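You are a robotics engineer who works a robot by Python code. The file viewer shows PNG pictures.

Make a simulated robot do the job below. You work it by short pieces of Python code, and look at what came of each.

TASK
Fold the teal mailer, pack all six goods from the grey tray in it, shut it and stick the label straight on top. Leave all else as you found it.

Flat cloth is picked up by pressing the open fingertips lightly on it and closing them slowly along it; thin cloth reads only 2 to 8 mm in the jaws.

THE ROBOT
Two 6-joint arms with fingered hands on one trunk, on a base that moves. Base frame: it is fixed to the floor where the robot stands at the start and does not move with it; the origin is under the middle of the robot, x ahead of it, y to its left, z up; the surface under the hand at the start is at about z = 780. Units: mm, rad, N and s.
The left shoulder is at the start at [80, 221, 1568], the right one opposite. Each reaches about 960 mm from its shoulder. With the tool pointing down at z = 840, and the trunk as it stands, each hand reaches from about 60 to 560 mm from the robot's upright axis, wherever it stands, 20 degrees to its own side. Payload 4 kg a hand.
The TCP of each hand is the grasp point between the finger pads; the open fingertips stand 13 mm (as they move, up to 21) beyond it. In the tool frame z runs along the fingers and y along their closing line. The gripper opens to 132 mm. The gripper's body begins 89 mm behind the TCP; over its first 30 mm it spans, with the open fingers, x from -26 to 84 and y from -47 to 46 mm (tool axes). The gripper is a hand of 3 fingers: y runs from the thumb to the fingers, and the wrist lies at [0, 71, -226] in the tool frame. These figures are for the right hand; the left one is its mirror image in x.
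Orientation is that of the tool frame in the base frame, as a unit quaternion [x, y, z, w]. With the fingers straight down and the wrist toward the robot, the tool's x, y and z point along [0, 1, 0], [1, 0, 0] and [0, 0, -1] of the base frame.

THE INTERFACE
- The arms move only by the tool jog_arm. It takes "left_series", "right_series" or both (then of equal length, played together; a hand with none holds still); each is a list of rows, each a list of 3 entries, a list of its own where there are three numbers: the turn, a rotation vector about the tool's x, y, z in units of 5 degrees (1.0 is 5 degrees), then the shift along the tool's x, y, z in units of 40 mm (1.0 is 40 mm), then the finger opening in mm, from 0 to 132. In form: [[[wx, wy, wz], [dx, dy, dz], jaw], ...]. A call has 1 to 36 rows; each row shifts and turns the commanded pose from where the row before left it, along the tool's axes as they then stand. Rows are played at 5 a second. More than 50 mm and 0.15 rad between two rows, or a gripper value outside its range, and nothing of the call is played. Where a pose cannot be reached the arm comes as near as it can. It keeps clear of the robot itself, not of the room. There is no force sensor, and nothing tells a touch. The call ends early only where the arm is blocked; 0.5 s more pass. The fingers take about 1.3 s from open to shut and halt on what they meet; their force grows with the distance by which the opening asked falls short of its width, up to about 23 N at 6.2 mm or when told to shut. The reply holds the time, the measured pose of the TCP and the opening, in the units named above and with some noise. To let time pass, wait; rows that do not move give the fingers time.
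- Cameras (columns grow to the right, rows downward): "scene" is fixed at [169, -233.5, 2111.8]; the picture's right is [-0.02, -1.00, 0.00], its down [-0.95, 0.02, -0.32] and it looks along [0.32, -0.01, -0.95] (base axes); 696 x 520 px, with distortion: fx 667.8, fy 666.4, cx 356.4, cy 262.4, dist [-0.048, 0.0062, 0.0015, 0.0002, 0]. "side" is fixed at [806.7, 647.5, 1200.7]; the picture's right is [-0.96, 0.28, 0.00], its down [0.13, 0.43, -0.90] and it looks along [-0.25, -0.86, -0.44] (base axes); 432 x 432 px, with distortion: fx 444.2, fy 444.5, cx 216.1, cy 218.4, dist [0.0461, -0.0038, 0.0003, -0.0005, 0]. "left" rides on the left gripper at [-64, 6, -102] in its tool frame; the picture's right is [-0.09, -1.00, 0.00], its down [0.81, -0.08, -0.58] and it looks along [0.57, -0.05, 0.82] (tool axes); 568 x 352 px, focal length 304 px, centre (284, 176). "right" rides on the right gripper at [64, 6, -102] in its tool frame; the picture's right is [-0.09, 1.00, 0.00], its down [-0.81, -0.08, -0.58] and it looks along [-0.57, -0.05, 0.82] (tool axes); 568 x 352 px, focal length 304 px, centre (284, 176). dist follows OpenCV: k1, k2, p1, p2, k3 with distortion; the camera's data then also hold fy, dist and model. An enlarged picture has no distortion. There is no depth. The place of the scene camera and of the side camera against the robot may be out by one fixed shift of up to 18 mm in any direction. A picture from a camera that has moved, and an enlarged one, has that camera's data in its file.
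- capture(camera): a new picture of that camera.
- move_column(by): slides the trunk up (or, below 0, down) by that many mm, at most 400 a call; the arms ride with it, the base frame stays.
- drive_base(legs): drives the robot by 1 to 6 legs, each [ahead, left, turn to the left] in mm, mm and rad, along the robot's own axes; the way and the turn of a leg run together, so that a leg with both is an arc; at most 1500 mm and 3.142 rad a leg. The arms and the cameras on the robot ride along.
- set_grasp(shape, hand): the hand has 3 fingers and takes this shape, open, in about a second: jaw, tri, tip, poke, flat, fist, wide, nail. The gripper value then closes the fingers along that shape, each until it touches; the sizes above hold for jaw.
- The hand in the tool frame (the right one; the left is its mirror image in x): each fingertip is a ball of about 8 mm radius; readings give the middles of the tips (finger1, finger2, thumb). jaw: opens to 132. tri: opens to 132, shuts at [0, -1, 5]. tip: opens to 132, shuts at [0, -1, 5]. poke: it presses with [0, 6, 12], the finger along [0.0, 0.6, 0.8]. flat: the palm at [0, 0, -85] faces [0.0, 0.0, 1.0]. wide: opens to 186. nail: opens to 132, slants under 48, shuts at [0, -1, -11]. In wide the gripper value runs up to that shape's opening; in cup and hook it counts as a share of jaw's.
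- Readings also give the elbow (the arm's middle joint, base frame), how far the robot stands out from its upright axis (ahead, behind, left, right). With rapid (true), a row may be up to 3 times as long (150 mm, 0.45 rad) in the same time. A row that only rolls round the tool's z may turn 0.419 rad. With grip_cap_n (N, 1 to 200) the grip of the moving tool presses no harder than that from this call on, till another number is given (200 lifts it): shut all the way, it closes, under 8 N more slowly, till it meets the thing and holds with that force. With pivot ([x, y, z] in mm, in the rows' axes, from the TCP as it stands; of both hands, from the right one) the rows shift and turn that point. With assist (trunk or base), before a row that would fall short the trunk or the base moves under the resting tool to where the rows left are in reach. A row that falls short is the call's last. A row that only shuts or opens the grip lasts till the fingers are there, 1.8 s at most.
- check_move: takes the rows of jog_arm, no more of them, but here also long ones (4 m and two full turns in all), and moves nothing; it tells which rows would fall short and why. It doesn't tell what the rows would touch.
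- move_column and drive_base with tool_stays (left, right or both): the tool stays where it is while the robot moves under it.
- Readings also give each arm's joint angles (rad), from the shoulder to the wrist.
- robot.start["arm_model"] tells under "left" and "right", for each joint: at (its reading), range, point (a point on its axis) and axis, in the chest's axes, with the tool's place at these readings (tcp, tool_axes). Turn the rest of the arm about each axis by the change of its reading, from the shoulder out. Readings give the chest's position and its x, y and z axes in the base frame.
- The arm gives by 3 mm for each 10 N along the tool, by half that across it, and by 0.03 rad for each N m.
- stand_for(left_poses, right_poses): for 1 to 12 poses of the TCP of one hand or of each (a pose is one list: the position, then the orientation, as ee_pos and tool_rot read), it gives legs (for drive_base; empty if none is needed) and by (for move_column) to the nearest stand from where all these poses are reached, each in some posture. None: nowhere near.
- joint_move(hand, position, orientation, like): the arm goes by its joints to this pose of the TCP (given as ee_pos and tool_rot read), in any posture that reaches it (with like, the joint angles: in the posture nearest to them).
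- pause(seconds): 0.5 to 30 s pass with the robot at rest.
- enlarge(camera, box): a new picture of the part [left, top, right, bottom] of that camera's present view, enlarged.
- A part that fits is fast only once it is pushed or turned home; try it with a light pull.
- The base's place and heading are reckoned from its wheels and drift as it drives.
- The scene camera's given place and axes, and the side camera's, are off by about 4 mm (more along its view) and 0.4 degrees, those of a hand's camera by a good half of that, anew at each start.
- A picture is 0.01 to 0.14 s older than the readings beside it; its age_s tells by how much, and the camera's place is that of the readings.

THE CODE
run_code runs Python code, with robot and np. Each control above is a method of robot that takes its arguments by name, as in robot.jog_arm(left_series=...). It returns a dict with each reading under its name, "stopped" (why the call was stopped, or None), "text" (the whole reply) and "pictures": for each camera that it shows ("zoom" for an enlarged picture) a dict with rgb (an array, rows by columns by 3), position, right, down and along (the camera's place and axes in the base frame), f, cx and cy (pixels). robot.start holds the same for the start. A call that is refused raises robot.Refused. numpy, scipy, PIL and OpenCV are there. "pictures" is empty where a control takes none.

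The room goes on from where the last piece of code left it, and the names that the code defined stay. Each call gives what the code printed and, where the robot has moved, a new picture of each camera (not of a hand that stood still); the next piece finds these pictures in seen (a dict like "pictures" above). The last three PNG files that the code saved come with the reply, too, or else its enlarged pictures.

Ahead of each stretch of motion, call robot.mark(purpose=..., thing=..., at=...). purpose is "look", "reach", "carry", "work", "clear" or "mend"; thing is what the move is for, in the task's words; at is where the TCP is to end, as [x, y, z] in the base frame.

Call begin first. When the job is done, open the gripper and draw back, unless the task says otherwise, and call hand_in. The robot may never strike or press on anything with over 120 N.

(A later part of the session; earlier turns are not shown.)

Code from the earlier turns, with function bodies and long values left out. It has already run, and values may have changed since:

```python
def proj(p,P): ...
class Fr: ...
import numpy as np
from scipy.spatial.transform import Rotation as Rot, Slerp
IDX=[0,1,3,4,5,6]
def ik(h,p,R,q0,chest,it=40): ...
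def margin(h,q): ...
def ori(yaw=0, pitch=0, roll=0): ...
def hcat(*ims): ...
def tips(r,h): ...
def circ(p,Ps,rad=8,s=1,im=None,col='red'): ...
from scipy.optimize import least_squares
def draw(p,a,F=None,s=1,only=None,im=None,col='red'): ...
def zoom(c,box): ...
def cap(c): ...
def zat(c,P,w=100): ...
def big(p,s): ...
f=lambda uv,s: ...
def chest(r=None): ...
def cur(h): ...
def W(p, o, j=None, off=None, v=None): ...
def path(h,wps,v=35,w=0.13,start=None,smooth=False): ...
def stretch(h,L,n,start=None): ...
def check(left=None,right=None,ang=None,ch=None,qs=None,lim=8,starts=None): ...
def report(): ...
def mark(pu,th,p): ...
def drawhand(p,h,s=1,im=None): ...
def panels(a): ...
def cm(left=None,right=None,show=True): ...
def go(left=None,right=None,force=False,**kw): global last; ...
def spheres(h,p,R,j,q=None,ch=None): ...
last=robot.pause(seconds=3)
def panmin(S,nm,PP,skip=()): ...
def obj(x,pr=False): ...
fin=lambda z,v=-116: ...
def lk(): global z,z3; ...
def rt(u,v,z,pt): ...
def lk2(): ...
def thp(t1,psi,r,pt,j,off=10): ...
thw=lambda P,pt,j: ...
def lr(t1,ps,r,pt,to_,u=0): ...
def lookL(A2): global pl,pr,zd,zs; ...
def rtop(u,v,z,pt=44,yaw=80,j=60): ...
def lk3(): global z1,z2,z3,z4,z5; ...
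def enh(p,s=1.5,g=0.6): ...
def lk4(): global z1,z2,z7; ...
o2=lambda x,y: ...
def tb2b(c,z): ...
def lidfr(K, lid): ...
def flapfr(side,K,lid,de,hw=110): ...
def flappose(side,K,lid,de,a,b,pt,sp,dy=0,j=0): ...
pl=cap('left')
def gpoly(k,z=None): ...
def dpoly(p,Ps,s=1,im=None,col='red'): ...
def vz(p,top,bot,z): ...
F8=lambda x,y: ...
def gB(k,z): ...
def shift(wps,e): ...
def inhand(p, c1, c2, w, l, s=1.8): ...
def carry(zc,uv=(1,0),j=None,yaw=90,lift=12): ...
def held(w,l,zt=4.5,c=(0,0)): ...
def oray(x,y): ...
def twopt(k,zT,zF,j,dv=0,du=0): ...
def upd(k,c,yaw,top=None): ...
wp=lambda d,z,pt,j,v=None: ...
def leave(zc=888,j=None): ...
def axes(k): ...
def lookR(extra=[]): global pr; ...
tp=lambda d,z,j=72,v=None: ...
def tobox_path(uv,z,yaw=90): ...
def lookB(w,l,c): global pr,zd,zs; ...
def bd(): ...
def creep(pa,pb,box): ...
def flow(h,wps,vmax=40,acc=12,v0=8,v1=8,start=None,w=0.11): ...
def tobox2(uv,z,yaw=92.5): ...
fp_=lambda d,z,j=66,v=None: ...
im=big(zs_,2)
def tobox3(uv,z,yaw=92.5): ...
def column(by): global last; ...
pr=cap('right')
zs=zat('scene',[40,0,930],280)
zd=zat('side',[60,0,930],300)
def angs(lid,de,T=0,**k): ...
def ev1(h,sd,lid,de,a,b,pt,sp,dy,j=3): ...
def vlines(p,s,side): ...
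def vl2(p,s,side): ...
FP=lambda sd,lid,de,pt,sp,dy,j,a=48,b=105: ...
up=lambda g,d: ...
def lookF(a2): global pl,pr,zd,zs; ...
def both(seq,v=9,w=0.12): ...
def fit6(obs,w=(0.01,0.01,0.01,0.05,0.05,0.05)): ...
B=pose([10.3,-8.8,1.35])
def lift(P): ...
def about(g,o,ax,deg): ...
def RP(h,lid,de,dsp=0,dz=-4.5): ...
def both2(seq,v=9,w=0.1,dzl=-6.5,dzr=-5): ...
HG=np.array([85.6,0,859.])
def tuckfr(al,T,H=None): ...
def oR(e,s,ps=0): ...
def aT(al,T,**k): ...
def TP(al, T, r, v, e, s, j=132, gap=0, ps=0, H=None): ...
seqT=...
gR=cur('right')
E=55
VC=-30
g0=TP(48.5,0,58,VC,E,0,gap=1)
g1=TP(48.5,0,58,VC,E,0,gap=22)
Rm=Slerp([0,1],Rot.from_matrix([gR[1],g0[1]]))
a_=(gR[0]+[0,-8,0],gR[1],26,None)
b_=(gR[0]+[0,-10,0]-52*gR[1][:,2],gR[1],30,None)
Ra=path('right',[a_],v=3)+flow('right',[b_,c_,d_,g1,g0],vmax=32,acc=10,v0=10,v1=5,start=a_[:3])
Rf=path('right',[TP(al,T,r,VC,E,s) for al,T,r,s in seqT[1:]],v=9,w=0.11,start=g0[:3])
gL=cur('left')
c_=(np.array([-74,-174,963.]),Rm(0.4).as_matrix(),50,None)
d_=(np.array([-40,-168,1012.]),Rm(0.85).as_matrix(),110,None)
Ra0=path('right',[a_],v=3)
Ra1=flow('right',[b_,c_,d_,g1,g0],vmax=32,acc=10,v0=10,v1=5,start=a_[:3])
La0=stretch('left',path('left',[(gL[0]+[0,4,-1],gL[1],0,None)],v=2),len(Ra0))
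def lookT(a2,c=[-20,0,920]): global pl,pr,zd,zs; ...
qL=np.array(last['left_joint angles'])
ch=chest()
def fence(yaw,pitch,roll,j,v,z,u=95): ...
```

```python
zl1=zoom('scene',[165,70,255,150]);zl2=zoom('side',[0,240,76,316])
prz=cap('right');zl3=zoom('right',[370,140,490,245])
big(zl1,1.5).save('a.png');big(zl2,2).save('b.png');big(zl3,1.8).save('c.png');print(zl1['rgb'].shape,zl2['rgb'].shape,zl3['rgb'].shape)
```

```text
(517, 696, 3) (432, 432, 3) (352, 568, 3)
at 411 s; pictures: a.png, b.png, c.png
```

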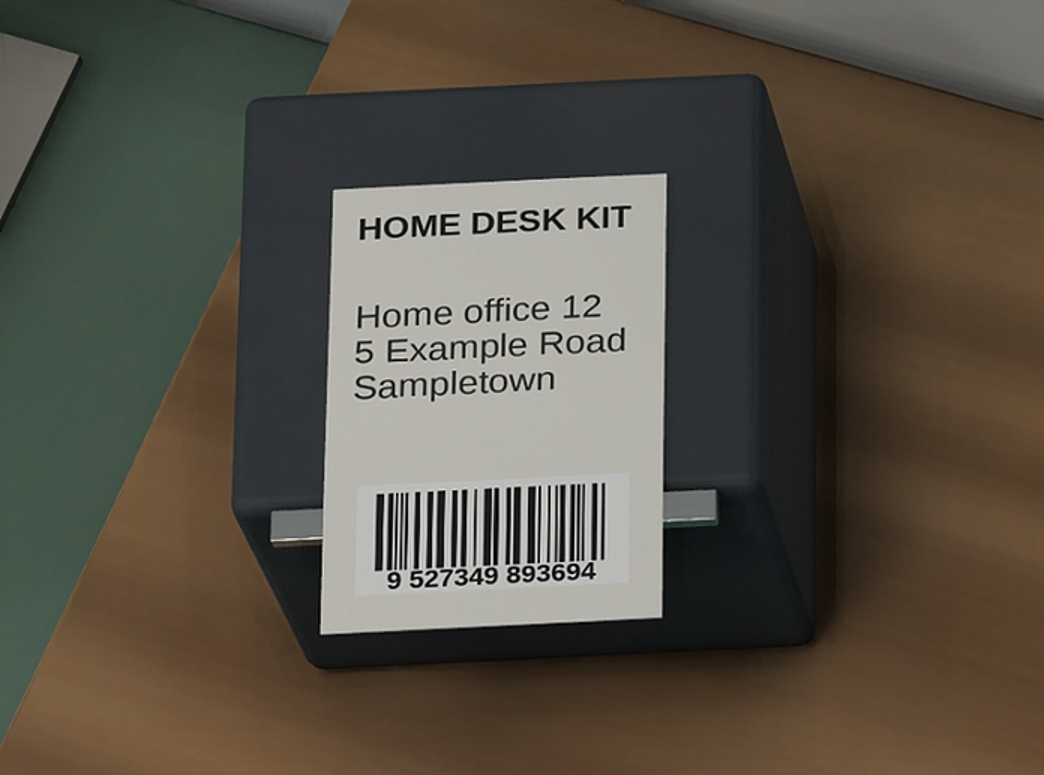

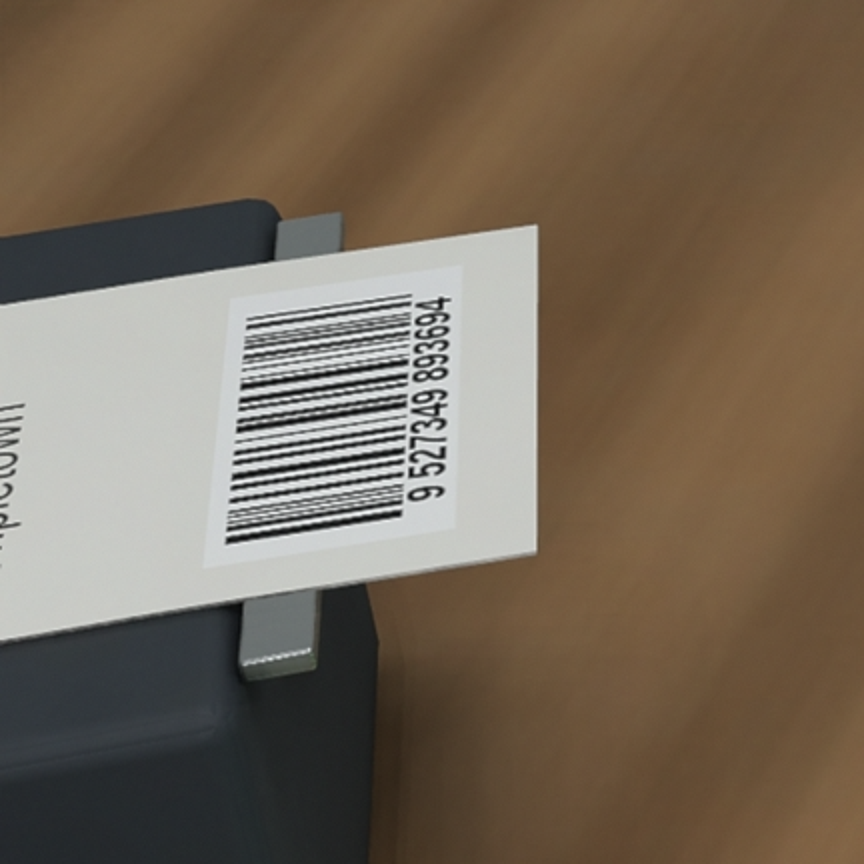

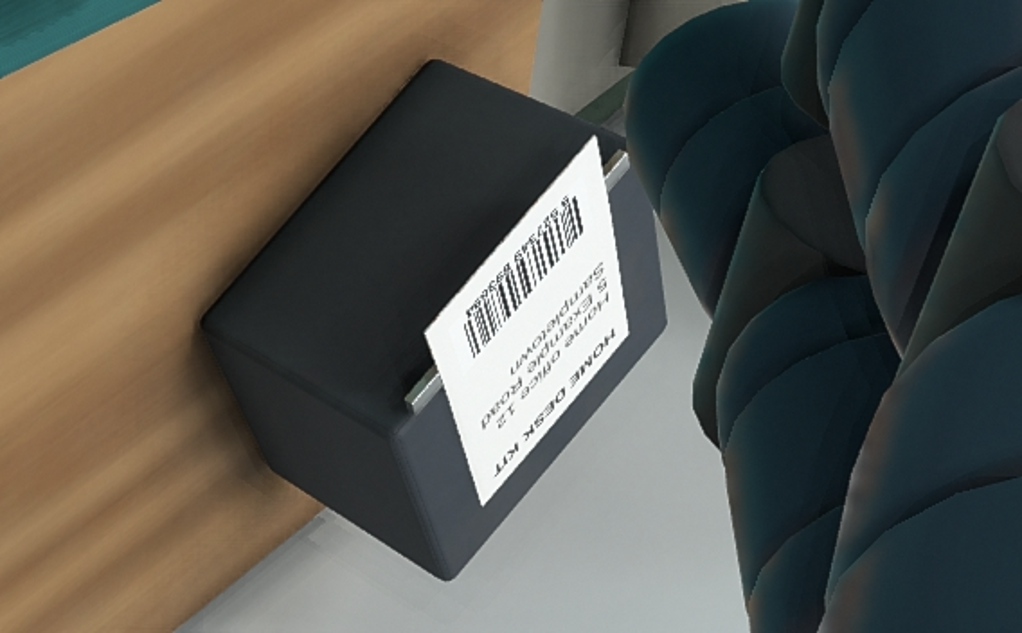

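```python
def tri3(obs):
    def r(P): return np.concatenate([(proj(p,P)-uv)*((P-p['position'])@p['along'])/p['f'] for p,uv in obs])
    s=least_squares(r,B([300,250,880.]));return s.x,s.fun.round(1)
LC={}
LC['fl']=tri3([(zl1,f((320,634),1.5)),(zl2,f((537,551),2)),(zl3,f((595,135),1.8))])
LC['fr']=tri3([(zl1,f((662,617),1.5)),(zl2,f((537,225),2)),(zl3,f((424,331),1.8))])
LC['bl']=tri3([(zl1,f((333,189),1.5)),(zl3,f((628,336),1.8))])
LC['br']=tri3([(zl1,f((666,173),1.5)),(zl3,f((483,505),1.8))])
LC['bar_fl']=tri3([(zl1,f((271,540),1.5)),(zl2,f((313,650),2)),(zl3,f((625,151),1.8))])
LC['bar_fr']=tri3([(zl1,f((717,519),1.5)),(zl2,f((342,212),2)),(zl3,f((413,403),1.8))])
for k,(P,r) in LC.items():print(k,'base',P.round(1),'box',B.inv(P).round(1),r)
a,b,c,d=[LC[k][0] for k in('fl','fr','bl','br')];print(np.linalg.norm(a-b),np.linalg.norm(c-d),np.linalg.norm(a-c),np.linalg.norm(b-d))
print(np.degrees(B.th),np.degrees(np.arctan2(*(c+d-a-b)[[1,0]])),np.degrees(np.arctan2(*(a-b)[[1,0]]))-90)
print('2cam',[tri3(o)[0].round(1) for o in ([(zl1,f((320,634),1.5)),(zl2,f((537,551),2))],[(zl1,f((662,617),1.5)),(zl2,f((537,225),2))])])
```

```text
fl base [888.2 125.1 855.3] box [206.5 306.3 855.3] [ 0.1  0.3 -0.2 -0.   0.1 -0. ]
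fr base [891.9  48.9 854.9] box [242.6 239.1 854.9] [ 0.2  0.3 -0.2  0.1  0.2  0. ]
bl base [1003.7  130.3  855.9] box [308.5 360.8 855.9] [ 0.4 -0.2  0.2 -0.4]
br base [1007.1   54.6  855.7] box [344.1 293.9 855.7] [-0.  0. -0.  0.]
bar_fl base [911.9 138.  854.8] box [222.3 328.1 854.8] [ 0.1  0.8 -0.4  0.2  0.4  0.4]
bar_fr base [916.5  38.1 855.2] box [269.5 240.  855.2] [-0.1  0.3 -0.4 -0.3 -0.1 -0.1]
76.32074896138033 75.73665280289438 115.6302432461639 115.34487873675236
-25.533268287222636 2.7007056990842613 2.7290607950867525
2cam [array([888.2, 125.2, 855.4]), array([891.8,  49. , 855.2])]
at 411 s; pictures: none, as the robot has not moved
```

```python
def chz(dz): c=chest();return (c[0]+[0,0,dz],c[1])
qR=np.array(last['right_joint angles'])
for dz in (0,-50,-80):
    ch=chz(dz);print('dz',dz)
    g=TP(48.5,0,58,VC,E,0);q,er=ik('right',B(g[0]),B.R@g[1],qR,ch);print('  R',q[IDX].round(2),margin('right',q).min().round(2));SR,nr=spheres('right',*g[:3],q,ch)
    for yaw,pitch,roll,j in ((-93,25,-20,90),(-92,25,-13,90),(-92,15,-13,90),(90,-20,0,90),(90,-10,0,90),(90,0,0,90),(60,-20,0,0),(-60,20,-20,0)):
        g,T_=fence(yaw,pitch,roll,j,-35 if yaw<0 else 70,848 if yaw<0 else 830)
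        q0_=qL.copy();q0_[6]=-1.25+np.radians(yaw+90);q0_[3]=1
        q,er=ik('left',B(g[0]),B.R@g[1],q0_,ch);m=margin('left',q)
        S,nm=spheres('left',*g[:3],q,ch);pm=panmin(S,nm,panels(aT(48.5,0)),skip=[(k,'K') for k in('f1tip','f2tip','thtip','f1d','f2d','thd')])
        D=np.linalg.norm(S[:,None,:3]-SR[None,:,:3],axis=2)-S[:,None,3]-SR[None,:,3]
        print('  ',(yaw,pitch,roll),T_.round(0).tolist(),q[IDX].round(2),'X' if er>2e-3 else '','m%.2f'%m.min(),'c%.0f %s/%s'%pm,'hands',D.min().round(0))
```

```text
dz 0
  R [-0.06 -0.32  2.04 -0.09 -1.73 -1.39] 0.27
   (-93, 25, -20) [[118.0, -36.0, 840.0], [95.0, -35.0, 848.0], [96.0, 62.0, 802.0]] [-0.46  0.81  0.03 -0.16 -1.25 -1.26] X m0.00 c3 f1d/lid hands 126.0
   (-92, 25, -13) [[118.0, -36.0, 843.0], [95.0, -35.0, 848.0], [100.0, 62.0, 802.0]] [-0.47  0.79  0.03 -0.19 -1.13 -1.19] X m0.00 c2 f1d/lid hands 120.0
   (-92, 15, -13) [[118.0, -36.0, 843.0], [95.0, -35.0, 848.0], [104.0, 68.0, 819.0]] [-0.53  0.82  0.03 -0.33 -1.24 -1.08] X m0.00 c2 f1d/lid hands 105.0
   (90, -20, 0) [[95.0, 70.0, 830.0], [119.0, 70.0, 830.0], [107.0, -30.0, 868.0]] [-0.26  0.39  0.69  1.14 -1.23  1.19]  m0.66 c0 f2m/K hands 121.0
   (90, -10, 0) [[95.0, 70.0, 830.0], [119.0, 70.0, 830.0], [107.0, -35.0, 850.0]] [-0.34  0.37  0.76  0.97 -1.14  1.34]  m0.72 c1 f2m/K hands 109.0
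   (90, 0, 0) [[95.0, 70.0, 830.0], [119.0, 70.0, 830.0], [107.0, -37.0, 831.0]] [-0.42  0.4   0.74  0.78 -1.07  1.49]  m0.70 c1 f2m/K hands 101.0
   (60, -20, 0) [[95.0, 70.0, 830.0], [116.0, 58.0, 830.0], [98.0, 50.0, 837.0]] [-0.21  0.53  0.51  0.87 -1.64  0.89] X m0.37 c-3 thd/lid hands 151.0
   (-60, 20, -20) [[115.0, -24.0, 840.0], [95.0, -35.0, 848.0], [95.0, -16.0, 839.0]] [-0.49  0.81  0.04  0.03 -1.34 -0.76] X m0.01 c-11 thd/lid hands 76.0
dz -50
  R [-0.06 -0.31  2.17 -0.09 -1.88 -1.4 ] 0.13
   (-93, 25, -20) [[118.0, -36.0, 840.0], [95.0, -35.0, 848.0], [96.0, 62.0, 802.0]] [-0.46  0.83  0.1  -0.16 -1.34 -1.27] X m0.07 c3 f1d/lid hands 126.0
   (-92, 25, -13) [[118.0, -36.0, 843.0], [95.0, -35.0, 848.0], [100.0, 62.0, 802.0]] [-0.47  0.59  0.57 -0.18 -1.46 -1.25]  m0.53 c2 f1d/lid hands 104.0
   (-92, 15, -13) [[118.0, -36.0, 843.0], [95.0, -35.0, 848.0], [104.0, 68.0, 819.0]] [-0.53  0.66  0.48 -0.33 -1.51 -1.17]  m0.45 c2 f1d/lid hands 92.0
   (90, -20, 0) [[95.0, 70.0, 830.0], [119.0, 70.0, 830.0], [107.0, -30.0, 868.0]] [-0.26  0.28  1.02  1.09 -1.33  1.39]  m0.68 c0 f2m/K hands 121.0
   (90, -10, 0) [[95.0, 70.0, 830.0], [119.0, 70.0, 830.0], [107.0, -35.0, 850.0]] [-0.34  0.29  1.05  0.9  -1.27  1.52]  m0.74 c1 f2m/K hands 109.0
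   (90, 0, 0) [[95.0, 70.0, 830.0], [119.0, 70.0, 830.0], [107.0, -37.0, 831.0]] [-0.42  0.31  1.04  0.72 -1.22  1.65]  m0.79 c1 f2m/K hands 101.0
   (60, -20, 0) [[95.0, 70.0, 830.0], [116.0, 58.0, 830.0], [98.0, 50.0, 837.0]] [-0.21  0.69  0.27  0.9  -1.59  0.83]  m0.24 c-3 thd/lid hands 151.0
   (-60, 20, -20) [[115.0, -24.0, 840.0], [95.0, -35.0, 848.0], [95.0, -16.0, 839.0]] [-0.49  0.63  0.54  0.03 -1.65 -0.75]  m0.35 c-11 thd/lid hands 76.0
dz -80
  R [-0.06 -0.29  2.25 -0.09 -1.98 -1.41] 0.03
   (-93, 25, -20) [[118.0, -36.0, 840.0], [95.0, -35.0, 848.0], [96.0, 62.0, 802.0]] [-0.46  0.69  0.44 -0.16 -1.54 -1.31]  m0.41 c3 f1d/lid hands 112.0
   (-92, 25, -13) [[118.0, -36.0, 843.0], [95.0, -35.0, 848.0], [100.0, 62.0, 802.0]] [-0.47  0.51  0.8  -0.18 -1.61 -1.28]  m0.40 c2 f1d/lid hands 95.0
   (-92, 15, -13) [[118.0, -36.0, 843.0], [95.0, -35.0, 848.0], [104.0, 68.0, 819.0]] [-0.53  0.57  0.74 -0.33 -1.67 -1.23]  m0.33 c2 f1d/lid hands 80.0
   (90, -20, 0) [[95.0, 70.0, 830.0], [119.0, 70.0, 830.0], [107.0, -30.0, 868.0]] [-0.26  0.25  1.16  1.07 -1.38  1.49]  m0.62 c0 f2m/K hands 121.0
   (90, -10, 0) [[95.0, 70.0, 830.0], [119.0, 70.0, 830.0], [107.0, -35.0, 850.0]] [-0.34  0.26  1.18  0.88 -1.33  1.61]  m0.67 c1 f2m/K hands 109.0
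   (90, 0, 0) [[95.0, 70.0, 830.0], [119.0, 70.0, 830.0], [107.0, -37.0, 831.0]] [-0.42  0.28  1.17  0.7  -1.3   1.72]  m0.71 c1 f2m/K hands 101.0
   (60, -20, 0) [[95.0, 70.0, 830.0], [116.0, 58.0, 830.0], [98.0, 50.0, 837.0]] [-0.21  0.52  0.69  0.92 -1.75  1.03]  m0.26 c-3 thd/lid hands 151.0
   (-60, 20, -20) [[115.0, -24.0, 840.0], [95.0, -35.0, 848.0], [95.0, -16.0, 839.0]] [-0.49  0.55  0.77  0.03 -1.81 -0.75]  m0.20 c-11 thd/lid hands 76.0
at 411 s; pictures: none, as the robot has not moved
```

```python
mark('reach','back wall of the mailer, to steady it',cur('left')[0])
last=robot.move_column(by=-55,tool_stays='both')
print(last['text'][:300]);report()
```

```text
t: 412.3
left_ee_pos: [597.5, 48.1, 909.3]
left_tool_rot: [0.882, -0.199, 0.364, 0.221]
left_width: 0.9
left_shape: wide
left_fingertips: [[-12.0, 5.9, 4.1], [11.9, 8.7, 4.2], [0.0, -7.7, 3.9]]
left_joint angles: [-0.815, -0.469, 0.0, 1.883, -0.883, -1.251, -0.354]
left_elbow: [296.0, 409.2, 1160.4]
left p [-22.7 111.5 909.3] err [-1.9 -1.9  2.7] rot err [-0.2  0.2 -0.2] w 0.9 tips [[-28.4, 103.5, 899.4], [-12.5, 103.4, 917.5], [-19.0, 118.0, 904.9]]
right p [-34.7 -95.4 986.2] err [ 1.  -1.9 -0.9] rot err [-0.1 -0.4  0.1] w 131.5 tips [[-46.2, -31.8, 1024.9], [-22.6, -32.2, 1023.8], [-34.7, -154.5, 940.9]]
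t 412.3 stopped None chest z 1513.6
at 412 s; pictures: scene, side
```

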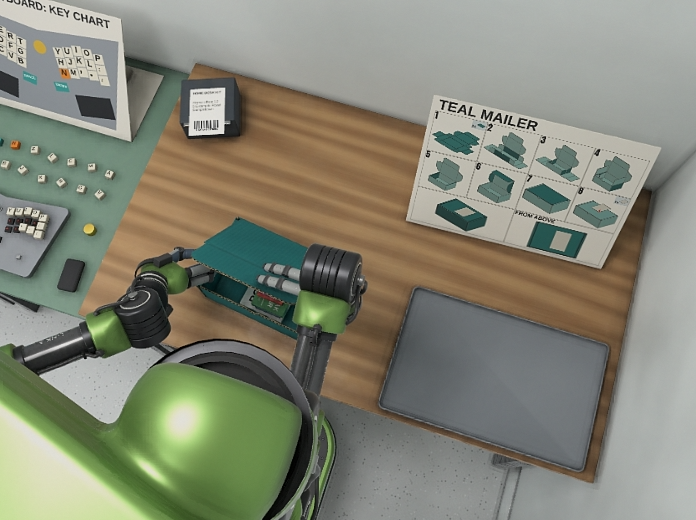

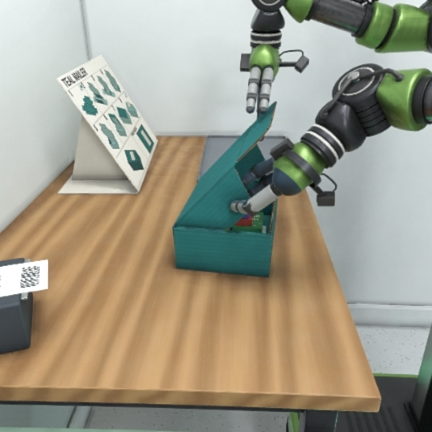

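```python
gL=cur('left');gF,T_=fence(-91,20,-15,90,-35,846,96.5);print(gF[0].round(1),T_.round(1))
Lm=Slerp([0,1],Rot.from_matrix([gL[1],gF[1]]))
a_=(gL[0]+[0,1,0],gL[1],24,None)
b_=(gL[0]+[0,0,0]-52*gL[1][:,2],gL[1],28,None)
c_=(np.array([-52,185,945.]),Lm(0.15).as_matrix(),35,None)
d_=(np.array([45,192,925.]),Lm(0.6).as_matrix(),55,None)
e_=(np.array([118,120,880.]),Lm(0.95).as_matrix(),80,None)
f_=(gF[0]+[14,10,10],gF[1],90,None)
La0=path('left',[(gL[0]+[0,.5,0],gL[1],14,None),a_],v=3)
La1=flow('left',[b_,c_,d_,e_,f_,gF],vmax=36,acc=10,v0=10,v1=5,start=a_[:3])
check(left=La0+La1,ang=aT(49.5,0),lim=12);cm(left=La0+La1)
```

```text
[105.5  16.4 829.9] [[119.7 -35.4 839.8]
 [ 96.5 -35.  846. ]
 [100.6  65.8 808.5]]
rows 20 margins {'left': (np.float64(0.29), 'j6', 13), 'right': (np.float64(0.11), 'j6', 0)} max dq {'left': np.float64(0.34), 'right': np.float64(0.01)}
   left/f1tip/Dl (6.1, 0); left/f1d/Dl (11.1, 0); left/f2tip/Dl (2.7, 0); left/f2d/Dl (7.6, 0); left/f2m/Dl (11.3, 0); left/thtip/Dl (7.0, 0); hands ((103.7), 'fore', 'f2tip', 19); left/f1tip/K (2.9, 19); left/f1d/K (4.7, 19); left/f1tip/lid (7.9, 19); left/f1d/lid (4.9, 19); left/thtip/K (9.3, 19); left/thd/K (10.3, 19)
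check_move: every row is in reach
at 412 s; pictures: scene, side
```

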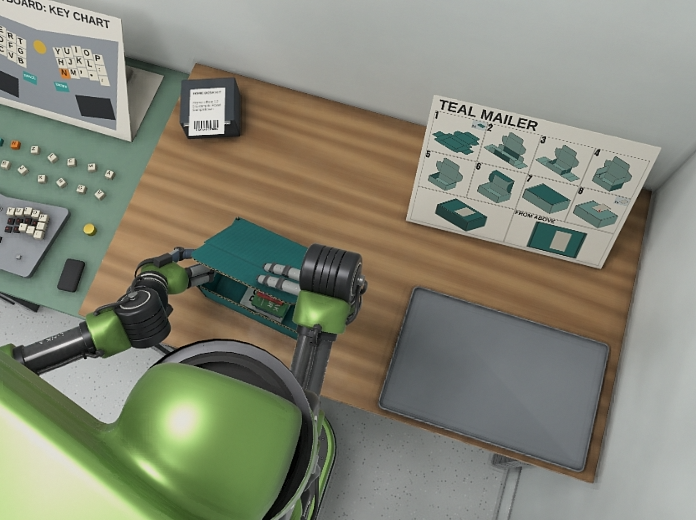

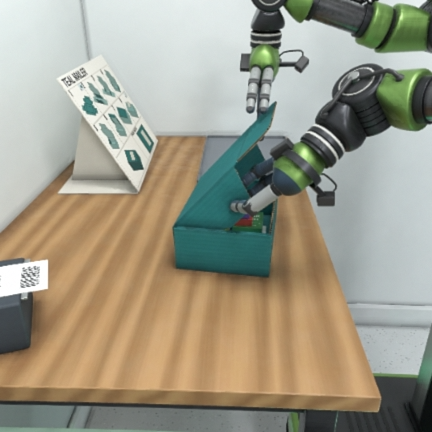

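```python
mark('reach','back wall of the mailer, to steady it',gF[0])
go(left=La0+La1)
lookT(aT(48.5,0))
```

```text
left p [105.   16.3 831.4] err [-0.5 -0.   1.5] rot err [-0.2  0.3  0.2] w 90.6 tips [[95.9, -34.6, 847.3], [119.2, -34.8, 840.7], [100.3, 65.2, 810.0]]
right p [-33.9 -96.2 986. ] err [ 1.7 -2.8 -1.1] rot err [-0.  -0.1  0.1] w 131.5 tips [[-45.3, -32.6, 1024.8], [-21.7, -33.1, 1023.6], [-34.2, -155.3, 940.7]]
t 418.6 stopped None chest z 1513.6
at 419 s; pictures: scene, left, side, a.png, b.png
```

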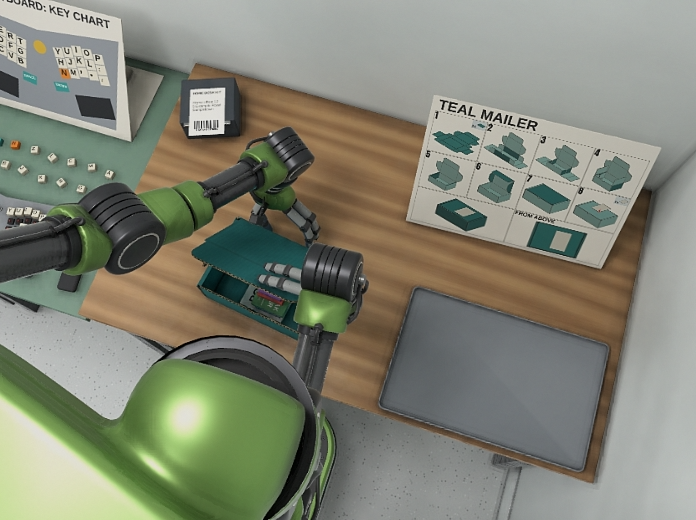

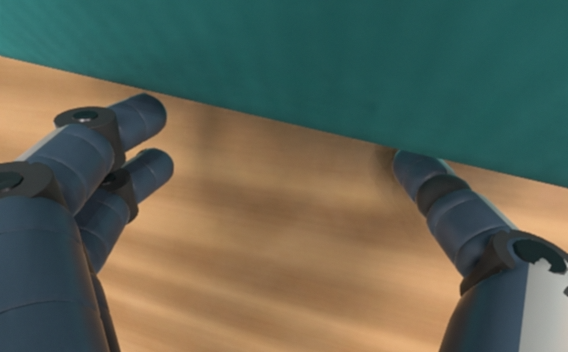

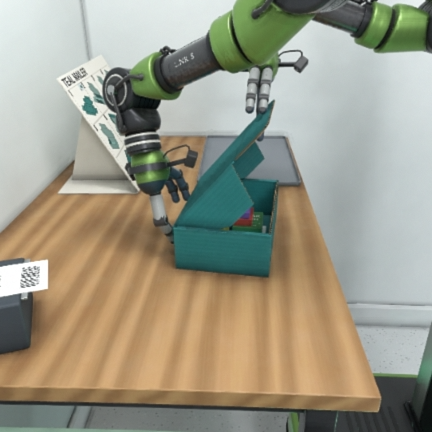

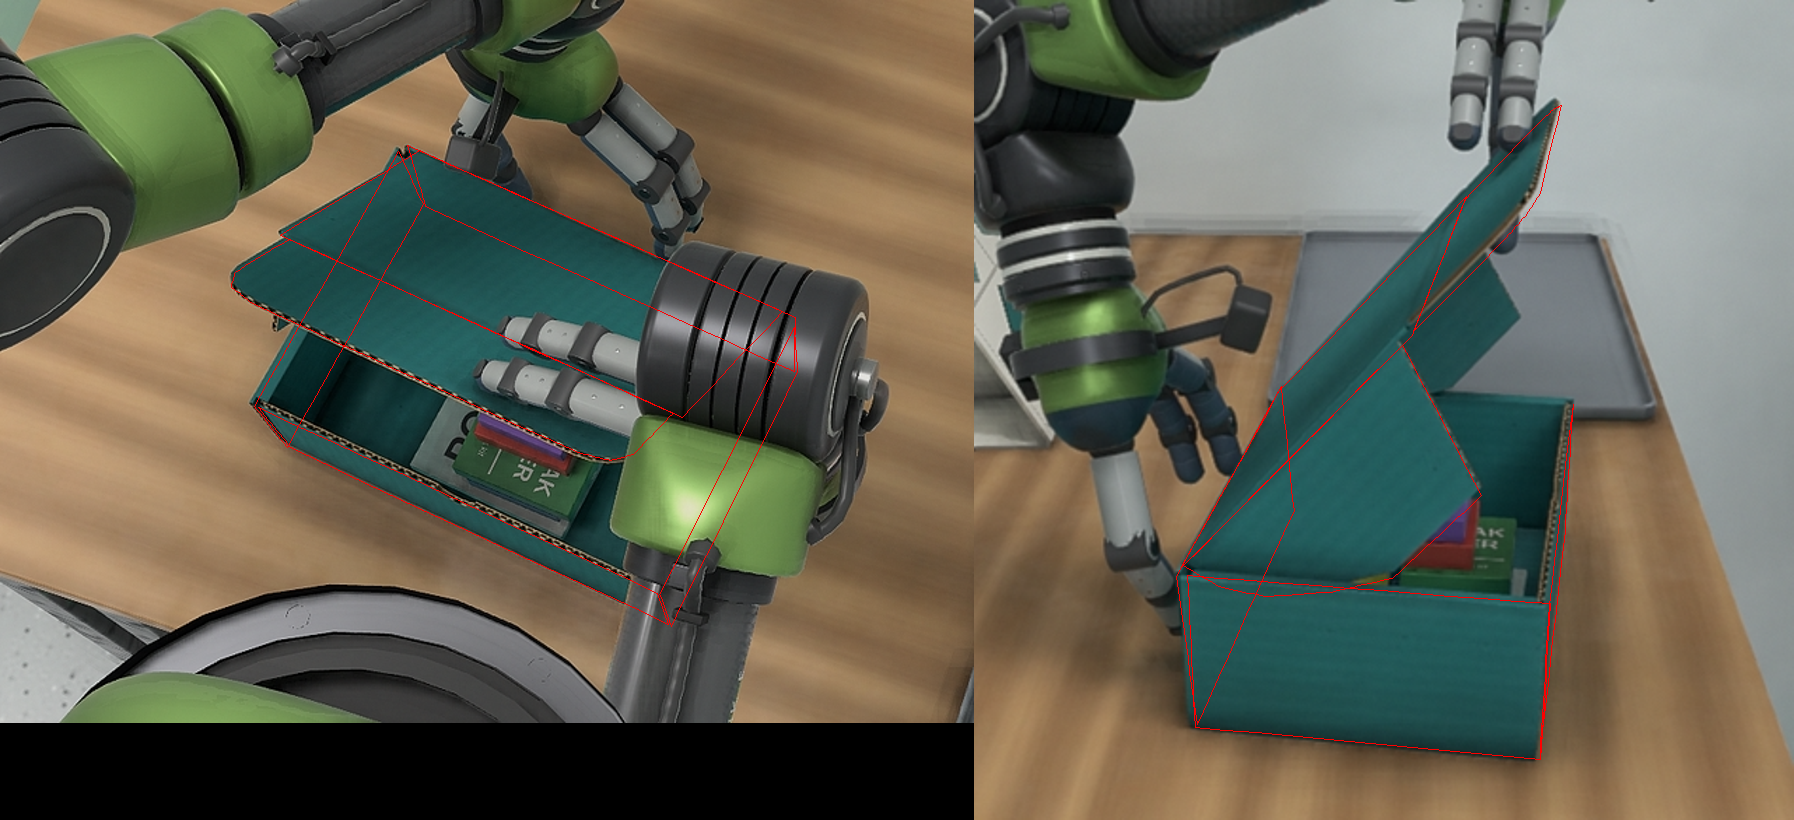

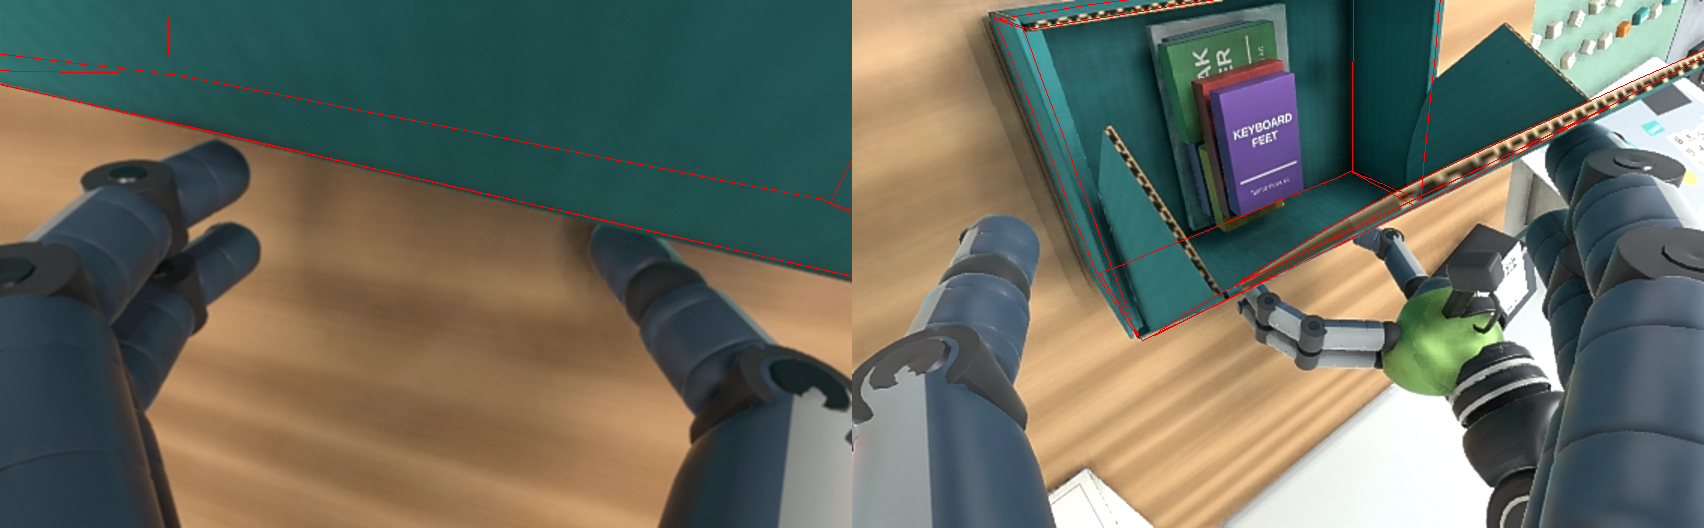

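```python
Rf=path('right',[TP(al,T,r,VC,E,s) for al,T,r,s in [(49.5,15,56,0),(48.5,30,54,0),(47,45,52,6)]],v=7,w=0.11)
Lf=stretch('left',path('left',[(gF[0]+[-2,0,-1],gF[1],90,None)]),len(Rf))
mark('work','tuck flap of the lid',Rf[-1][0])
go(left=Lf,right=Rf)
lookT(aT(47,45))
```

```text
left p [102.1  14.8 831.5] err [-1.4 -1.5  2.6] rot err [-0.2  0.3  0.2] w 90.6 tips [[93.0, -36.1, 847.4], [116.3, -36.3, 840.8], [97.4, 63.7, 810.1]]
right p [-53.7 -97.  946.7] err [ 2.1 -3.6 -0.1] rot err [ 0.4 -0.1  0.2] w 131.2 tips [[-69.2, -33.8, 984.6], [-45.6, -34.1, 985.8], [-49.1, -155.8, 901.2]]
t 420.7 stopped None chest z 1513.6
at 421 s; pictures: scene, right, left, side, a.png, b.png
```

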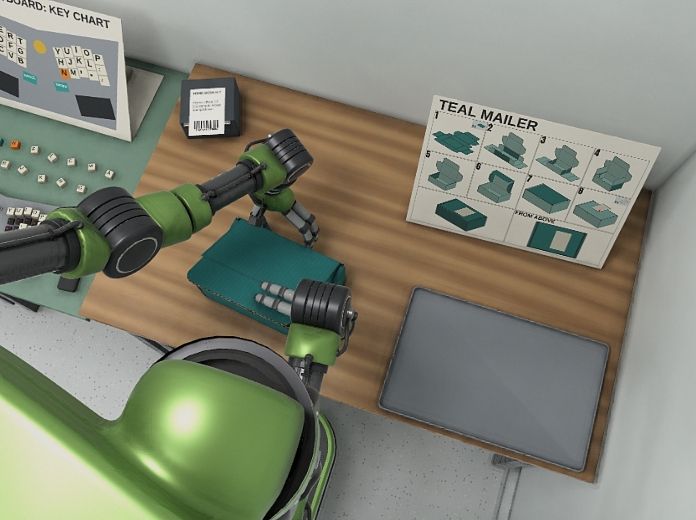

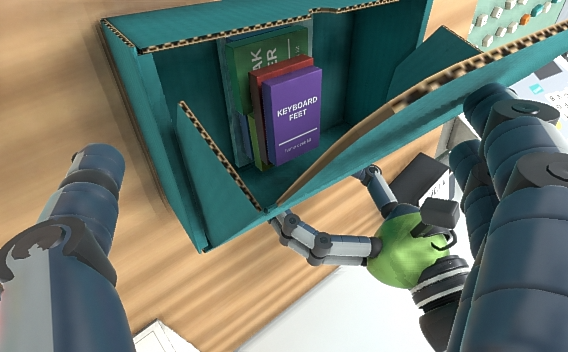

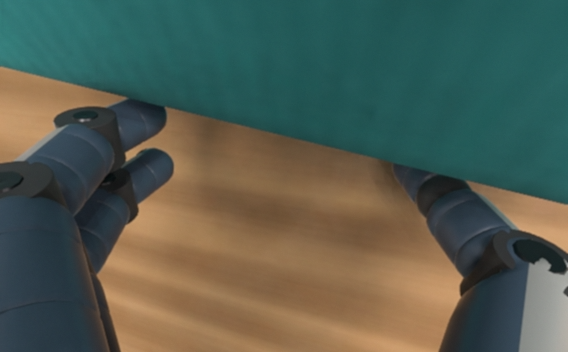

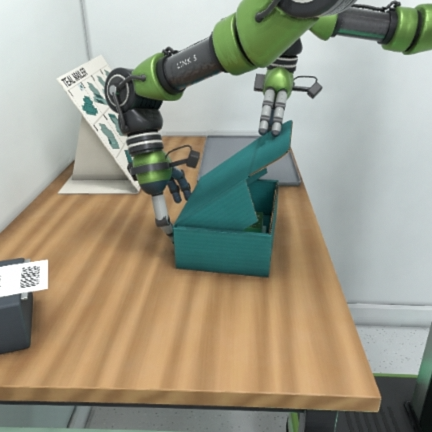

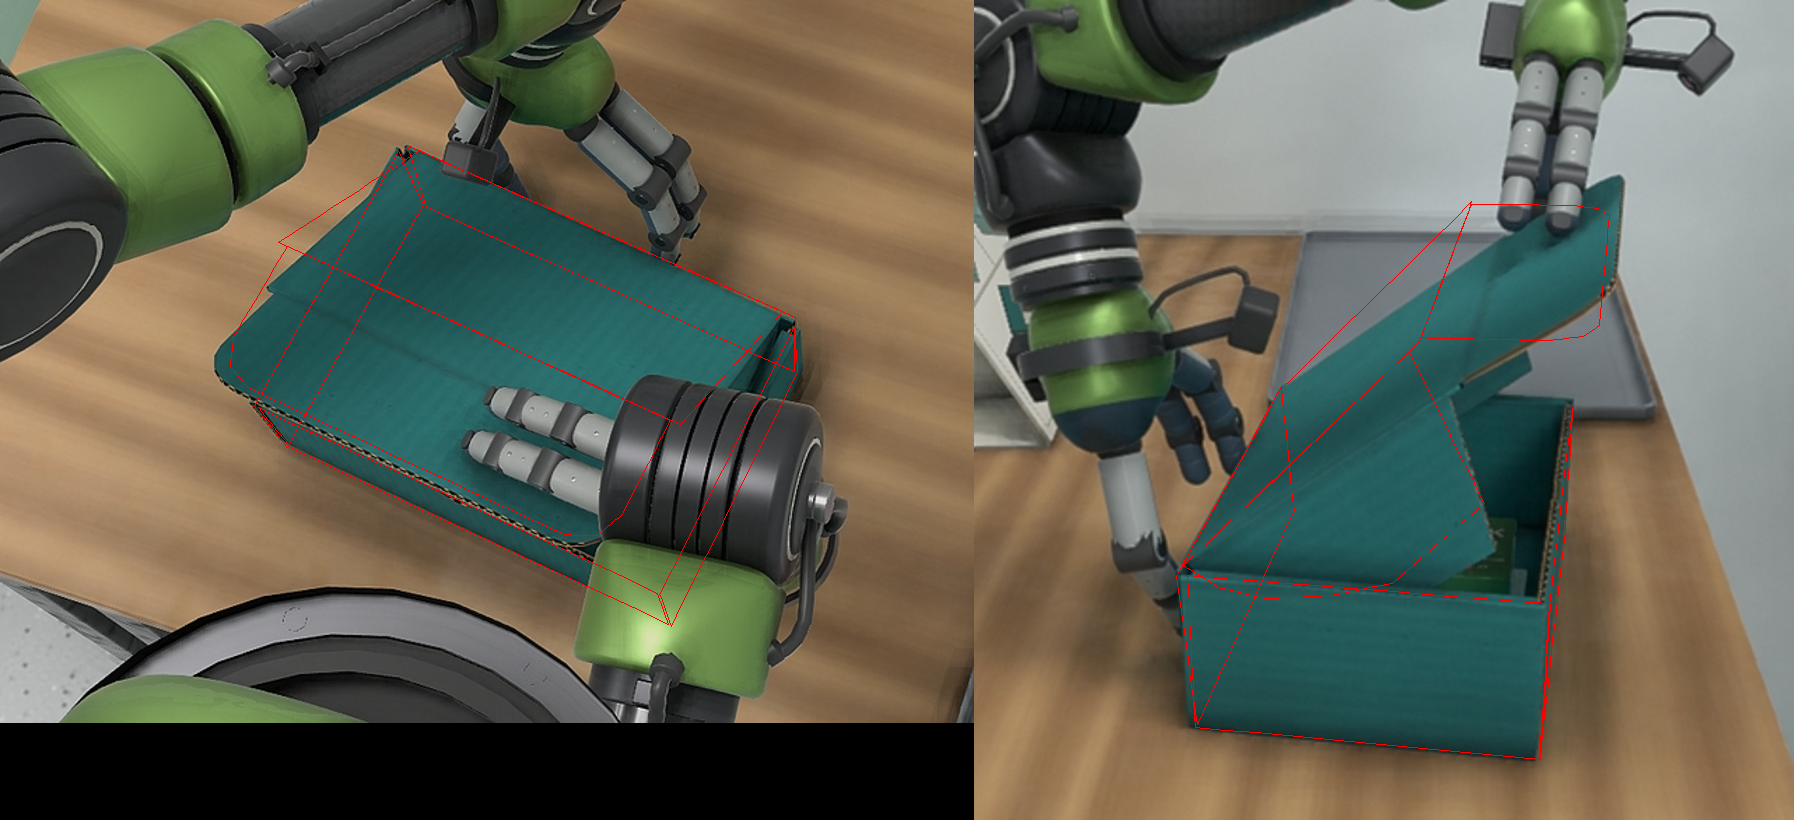

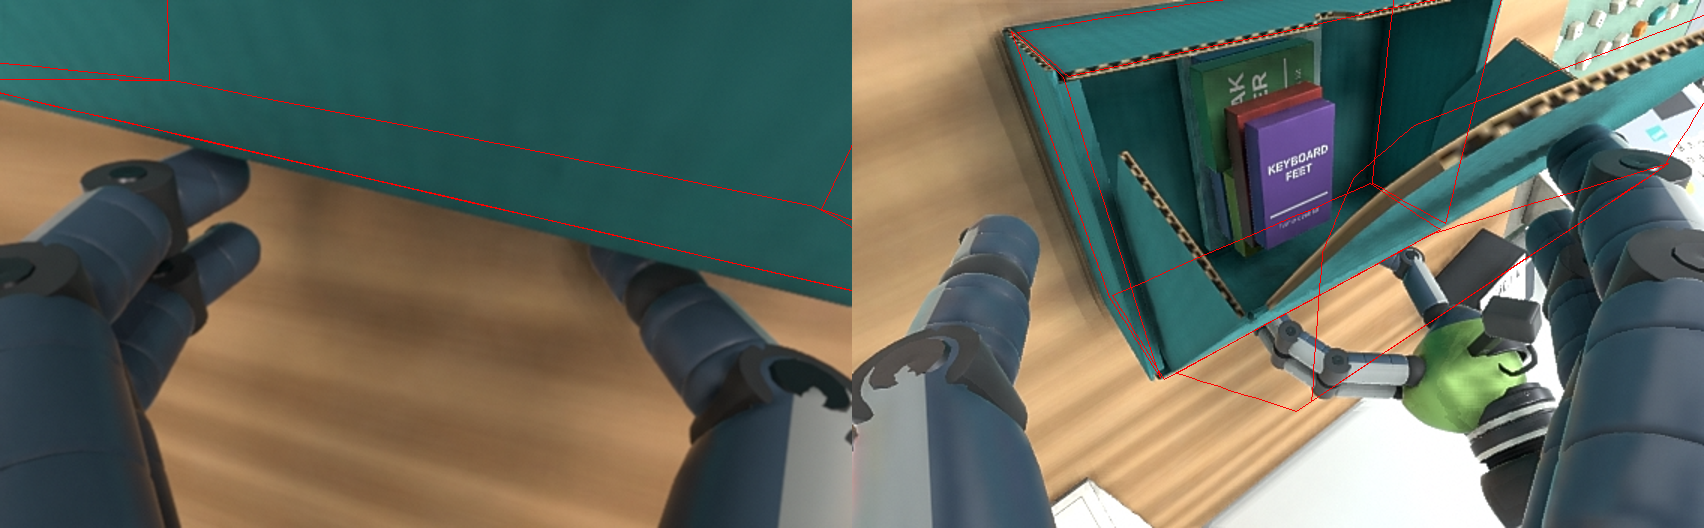

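```python
za=zat('side',[-40,40,950],130);zb=zat('scene',[-50,60,950],140)
best=None
a2=aT(35.5,6)
hcat(draw(za,a2,s=2,only=['lid','T','Dl']),draw(zb,a2,s=1.4,only=['lid','T'])).save('a.png')
zr=zoom('right',[380,0,568,200]);im=big(zr,1.8);drawhand(zr,'right',1.8,im);im.save('b.png')
print(np.array(last['right_joint angles']).round(2))
```

```text
Traceback (most recent call last):
  File "code255", line 5, in <module>
    zr=zoom('right',[380,0,568,200]);im=big(zr,1.8);drawhand(zr,'right',1.8,im);im.save('b.png')
                                                    ~~~~~~~~^^^^^^^^^^^^^^^^^^^
  File "code12", line 19, in circ
    u,v=(proj(p,P)+.5)*s; q=rad*p['f']/((P-p['position'])@p['along'])*s; d.ellipse([u-q,v-q,u+q,v+q],outline=col)
                                                                         ~~~~~~~~~^^^^^^^^^^^^^^^^^^^^^^^^^^^^^^^
ValueError: x1 must be greater than or equal to x0
at 421 s; pictures: a.png
```

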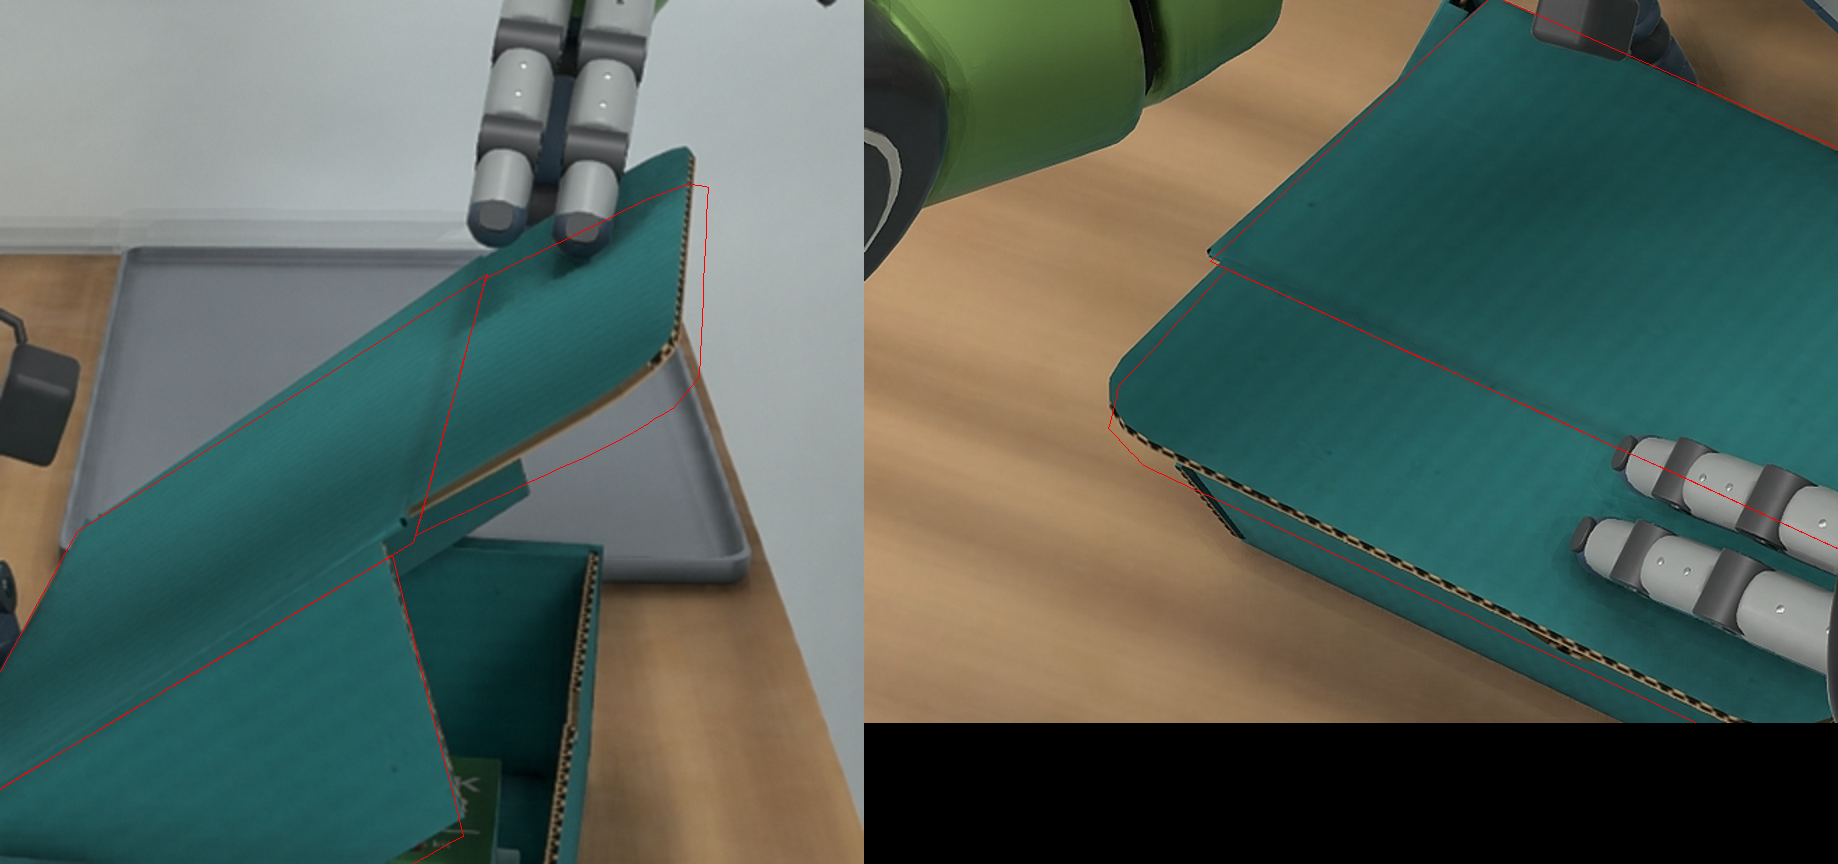

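```python
def linedist(p,P0,P1,uv):
    a=proj(p,B(P0));b=proj(p,B(P1));d=(b-a)/np.linalg.norm(b-a)
    return np.cross(np.r_[d,0],np.r_[uv-a,0])[2]*((B(P0)-p['position'])@p['along'])/p['f']
def fitT(obs,x0=(37,3,0),wH=0.3):
    # obs: (pic,uv,r,o[,v]) : a point on the line (along v) at tuck radius r, offset o ; with v: a point
    def r(x):
        C,td,o=tuckfr(x[0],x[1],HG+[x[2],0,0]);out=[]
        for ob in obs:
            p,uv,rr,oo=ob[:4];P=C+rr*td+oo*o
            if len(ob)==5: out+=list((proj(p,B(P+[0,ob[4],0]))-uv)*((B(P)-p['position'])@p['along'])/p['f'])
            else: out.append(linedist(p,P+[0,-80,0],P+[0,80,0],uv))
        return np.r_[out,wH*x[2]]
    s=least_squares(r,x0);print('alpha,T,dH',s.x.round(1),'res',s.fun.round(1));return s.x
o_=[(za,f((403,521),2),0,0,110),(za,f((482,258),2),0,1,-110),(za,f((691,165),2),72,0,-85),(za,f((680,325),2),72,0,85),
(zb,f((1210-864,253),1.4),0,0,110),(zb,f((1300-864,512),1.4),72,0),(zb,f((1650-864,685),1.4),72,0)]
xT=fitT(o_)
C,td,o=tuckfr(xT[0],xT[1],HG+[xT[2],0,0])
for t_ in B.inv(tips(last,'right')):print(((t_-C)@td).round(1),((t_-C)@o).round(1))
im=big(za,2);circ(za,list(tips(last,'right')[:2]),8,2,im,'yellow');im.save('a.png')
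```

```text
alpha,T,dH [37.7  4.  -1.8] res [ 1.1  0.6 -0.4 -0.7  0.9 -2.8  0.7  3.1 -0.  -0.7  0.  -2.3 -0.5]
42.4 8.8
23.4 23.0
-20.7 -49.4
at 421 s; pictures: a.png
```

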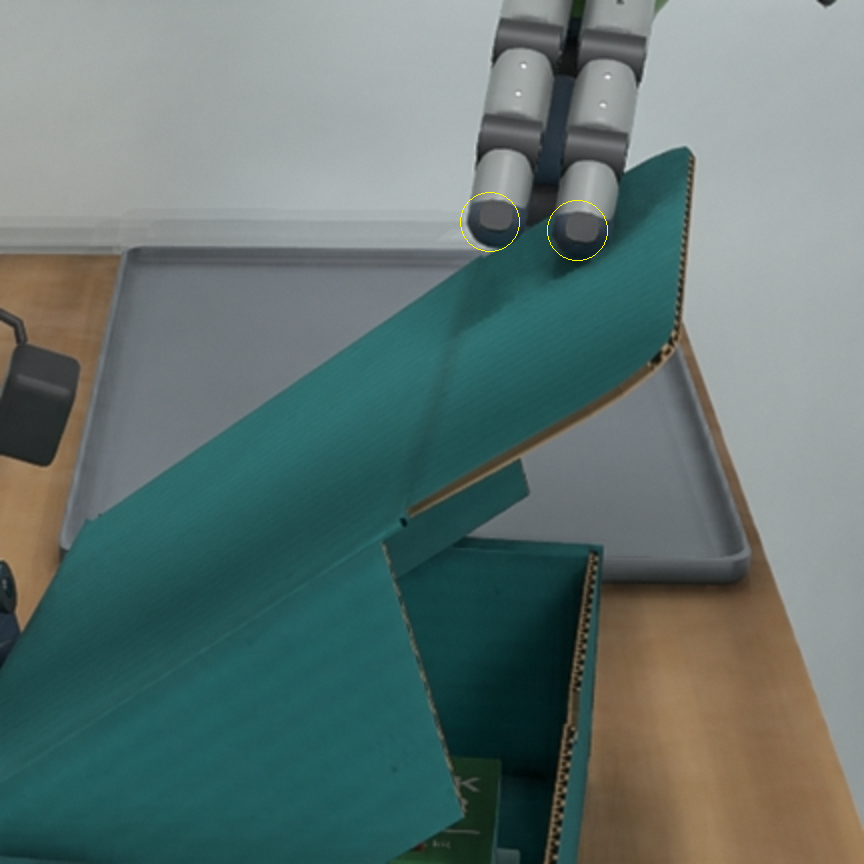

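```python
H0=HG+[-1,0,0];OFF=np.array([-1.5,0,0])
def HP(al,T,ri,th,oi=9.5,v=VC,e=E,H=None,s=None):
    # inner finger's ball at (ri,oi) in the tuck frame, hand tilted th beyond the tuck
    C,td,o=tuckfr(al,T,H0 if H is None else H);R=oR(e,T-al+th if s is None else s);sg=-1 if R[:,0]@td>0 else 1
    return W(C+ri*td+oi*o+[0,v,0]+OFF,R,132,[12*sg,74,5])
w1=HP(37.5,4,70-24*np.cos(np.radians(30)),30,9+12)
w2=HP(36,5,66,25,9.5);w3=HP(35.5,5,59,25,9.5)
Rh=path('right',[w1,w2],v=12)+path('right',[w3],v=4,start=w2[:3])
Rk=path('right',[HP(35.5,20,56,24),HP(35.5,40,56,24),HP(35.5,60,57,22),HP(35.5,80,57,15),HP(35,92,56,0),HP(33,104,55,-25),HP(26,104,54,-35)],v=9,start=w3[:3])
check(right=Rh+Rk,lim=5);cm(right=Rh+Rk);print(len(Rh),w3[0])
```

```text
rows 26 margins {'left': (np.float64(0.44), 'j4', 0), 'right': (np.float64(0.15), 'j6', 5)} max dq {'left': np.float64(0.09), 'right': np.float64(0.26)}
   hands ((121.4), 'cam', 'f2tip', 0)
check_move: every row is in reach
8 [-104.72274455  -93.48513346  950.11700225]
at 421 s; pictures: scene, side
```

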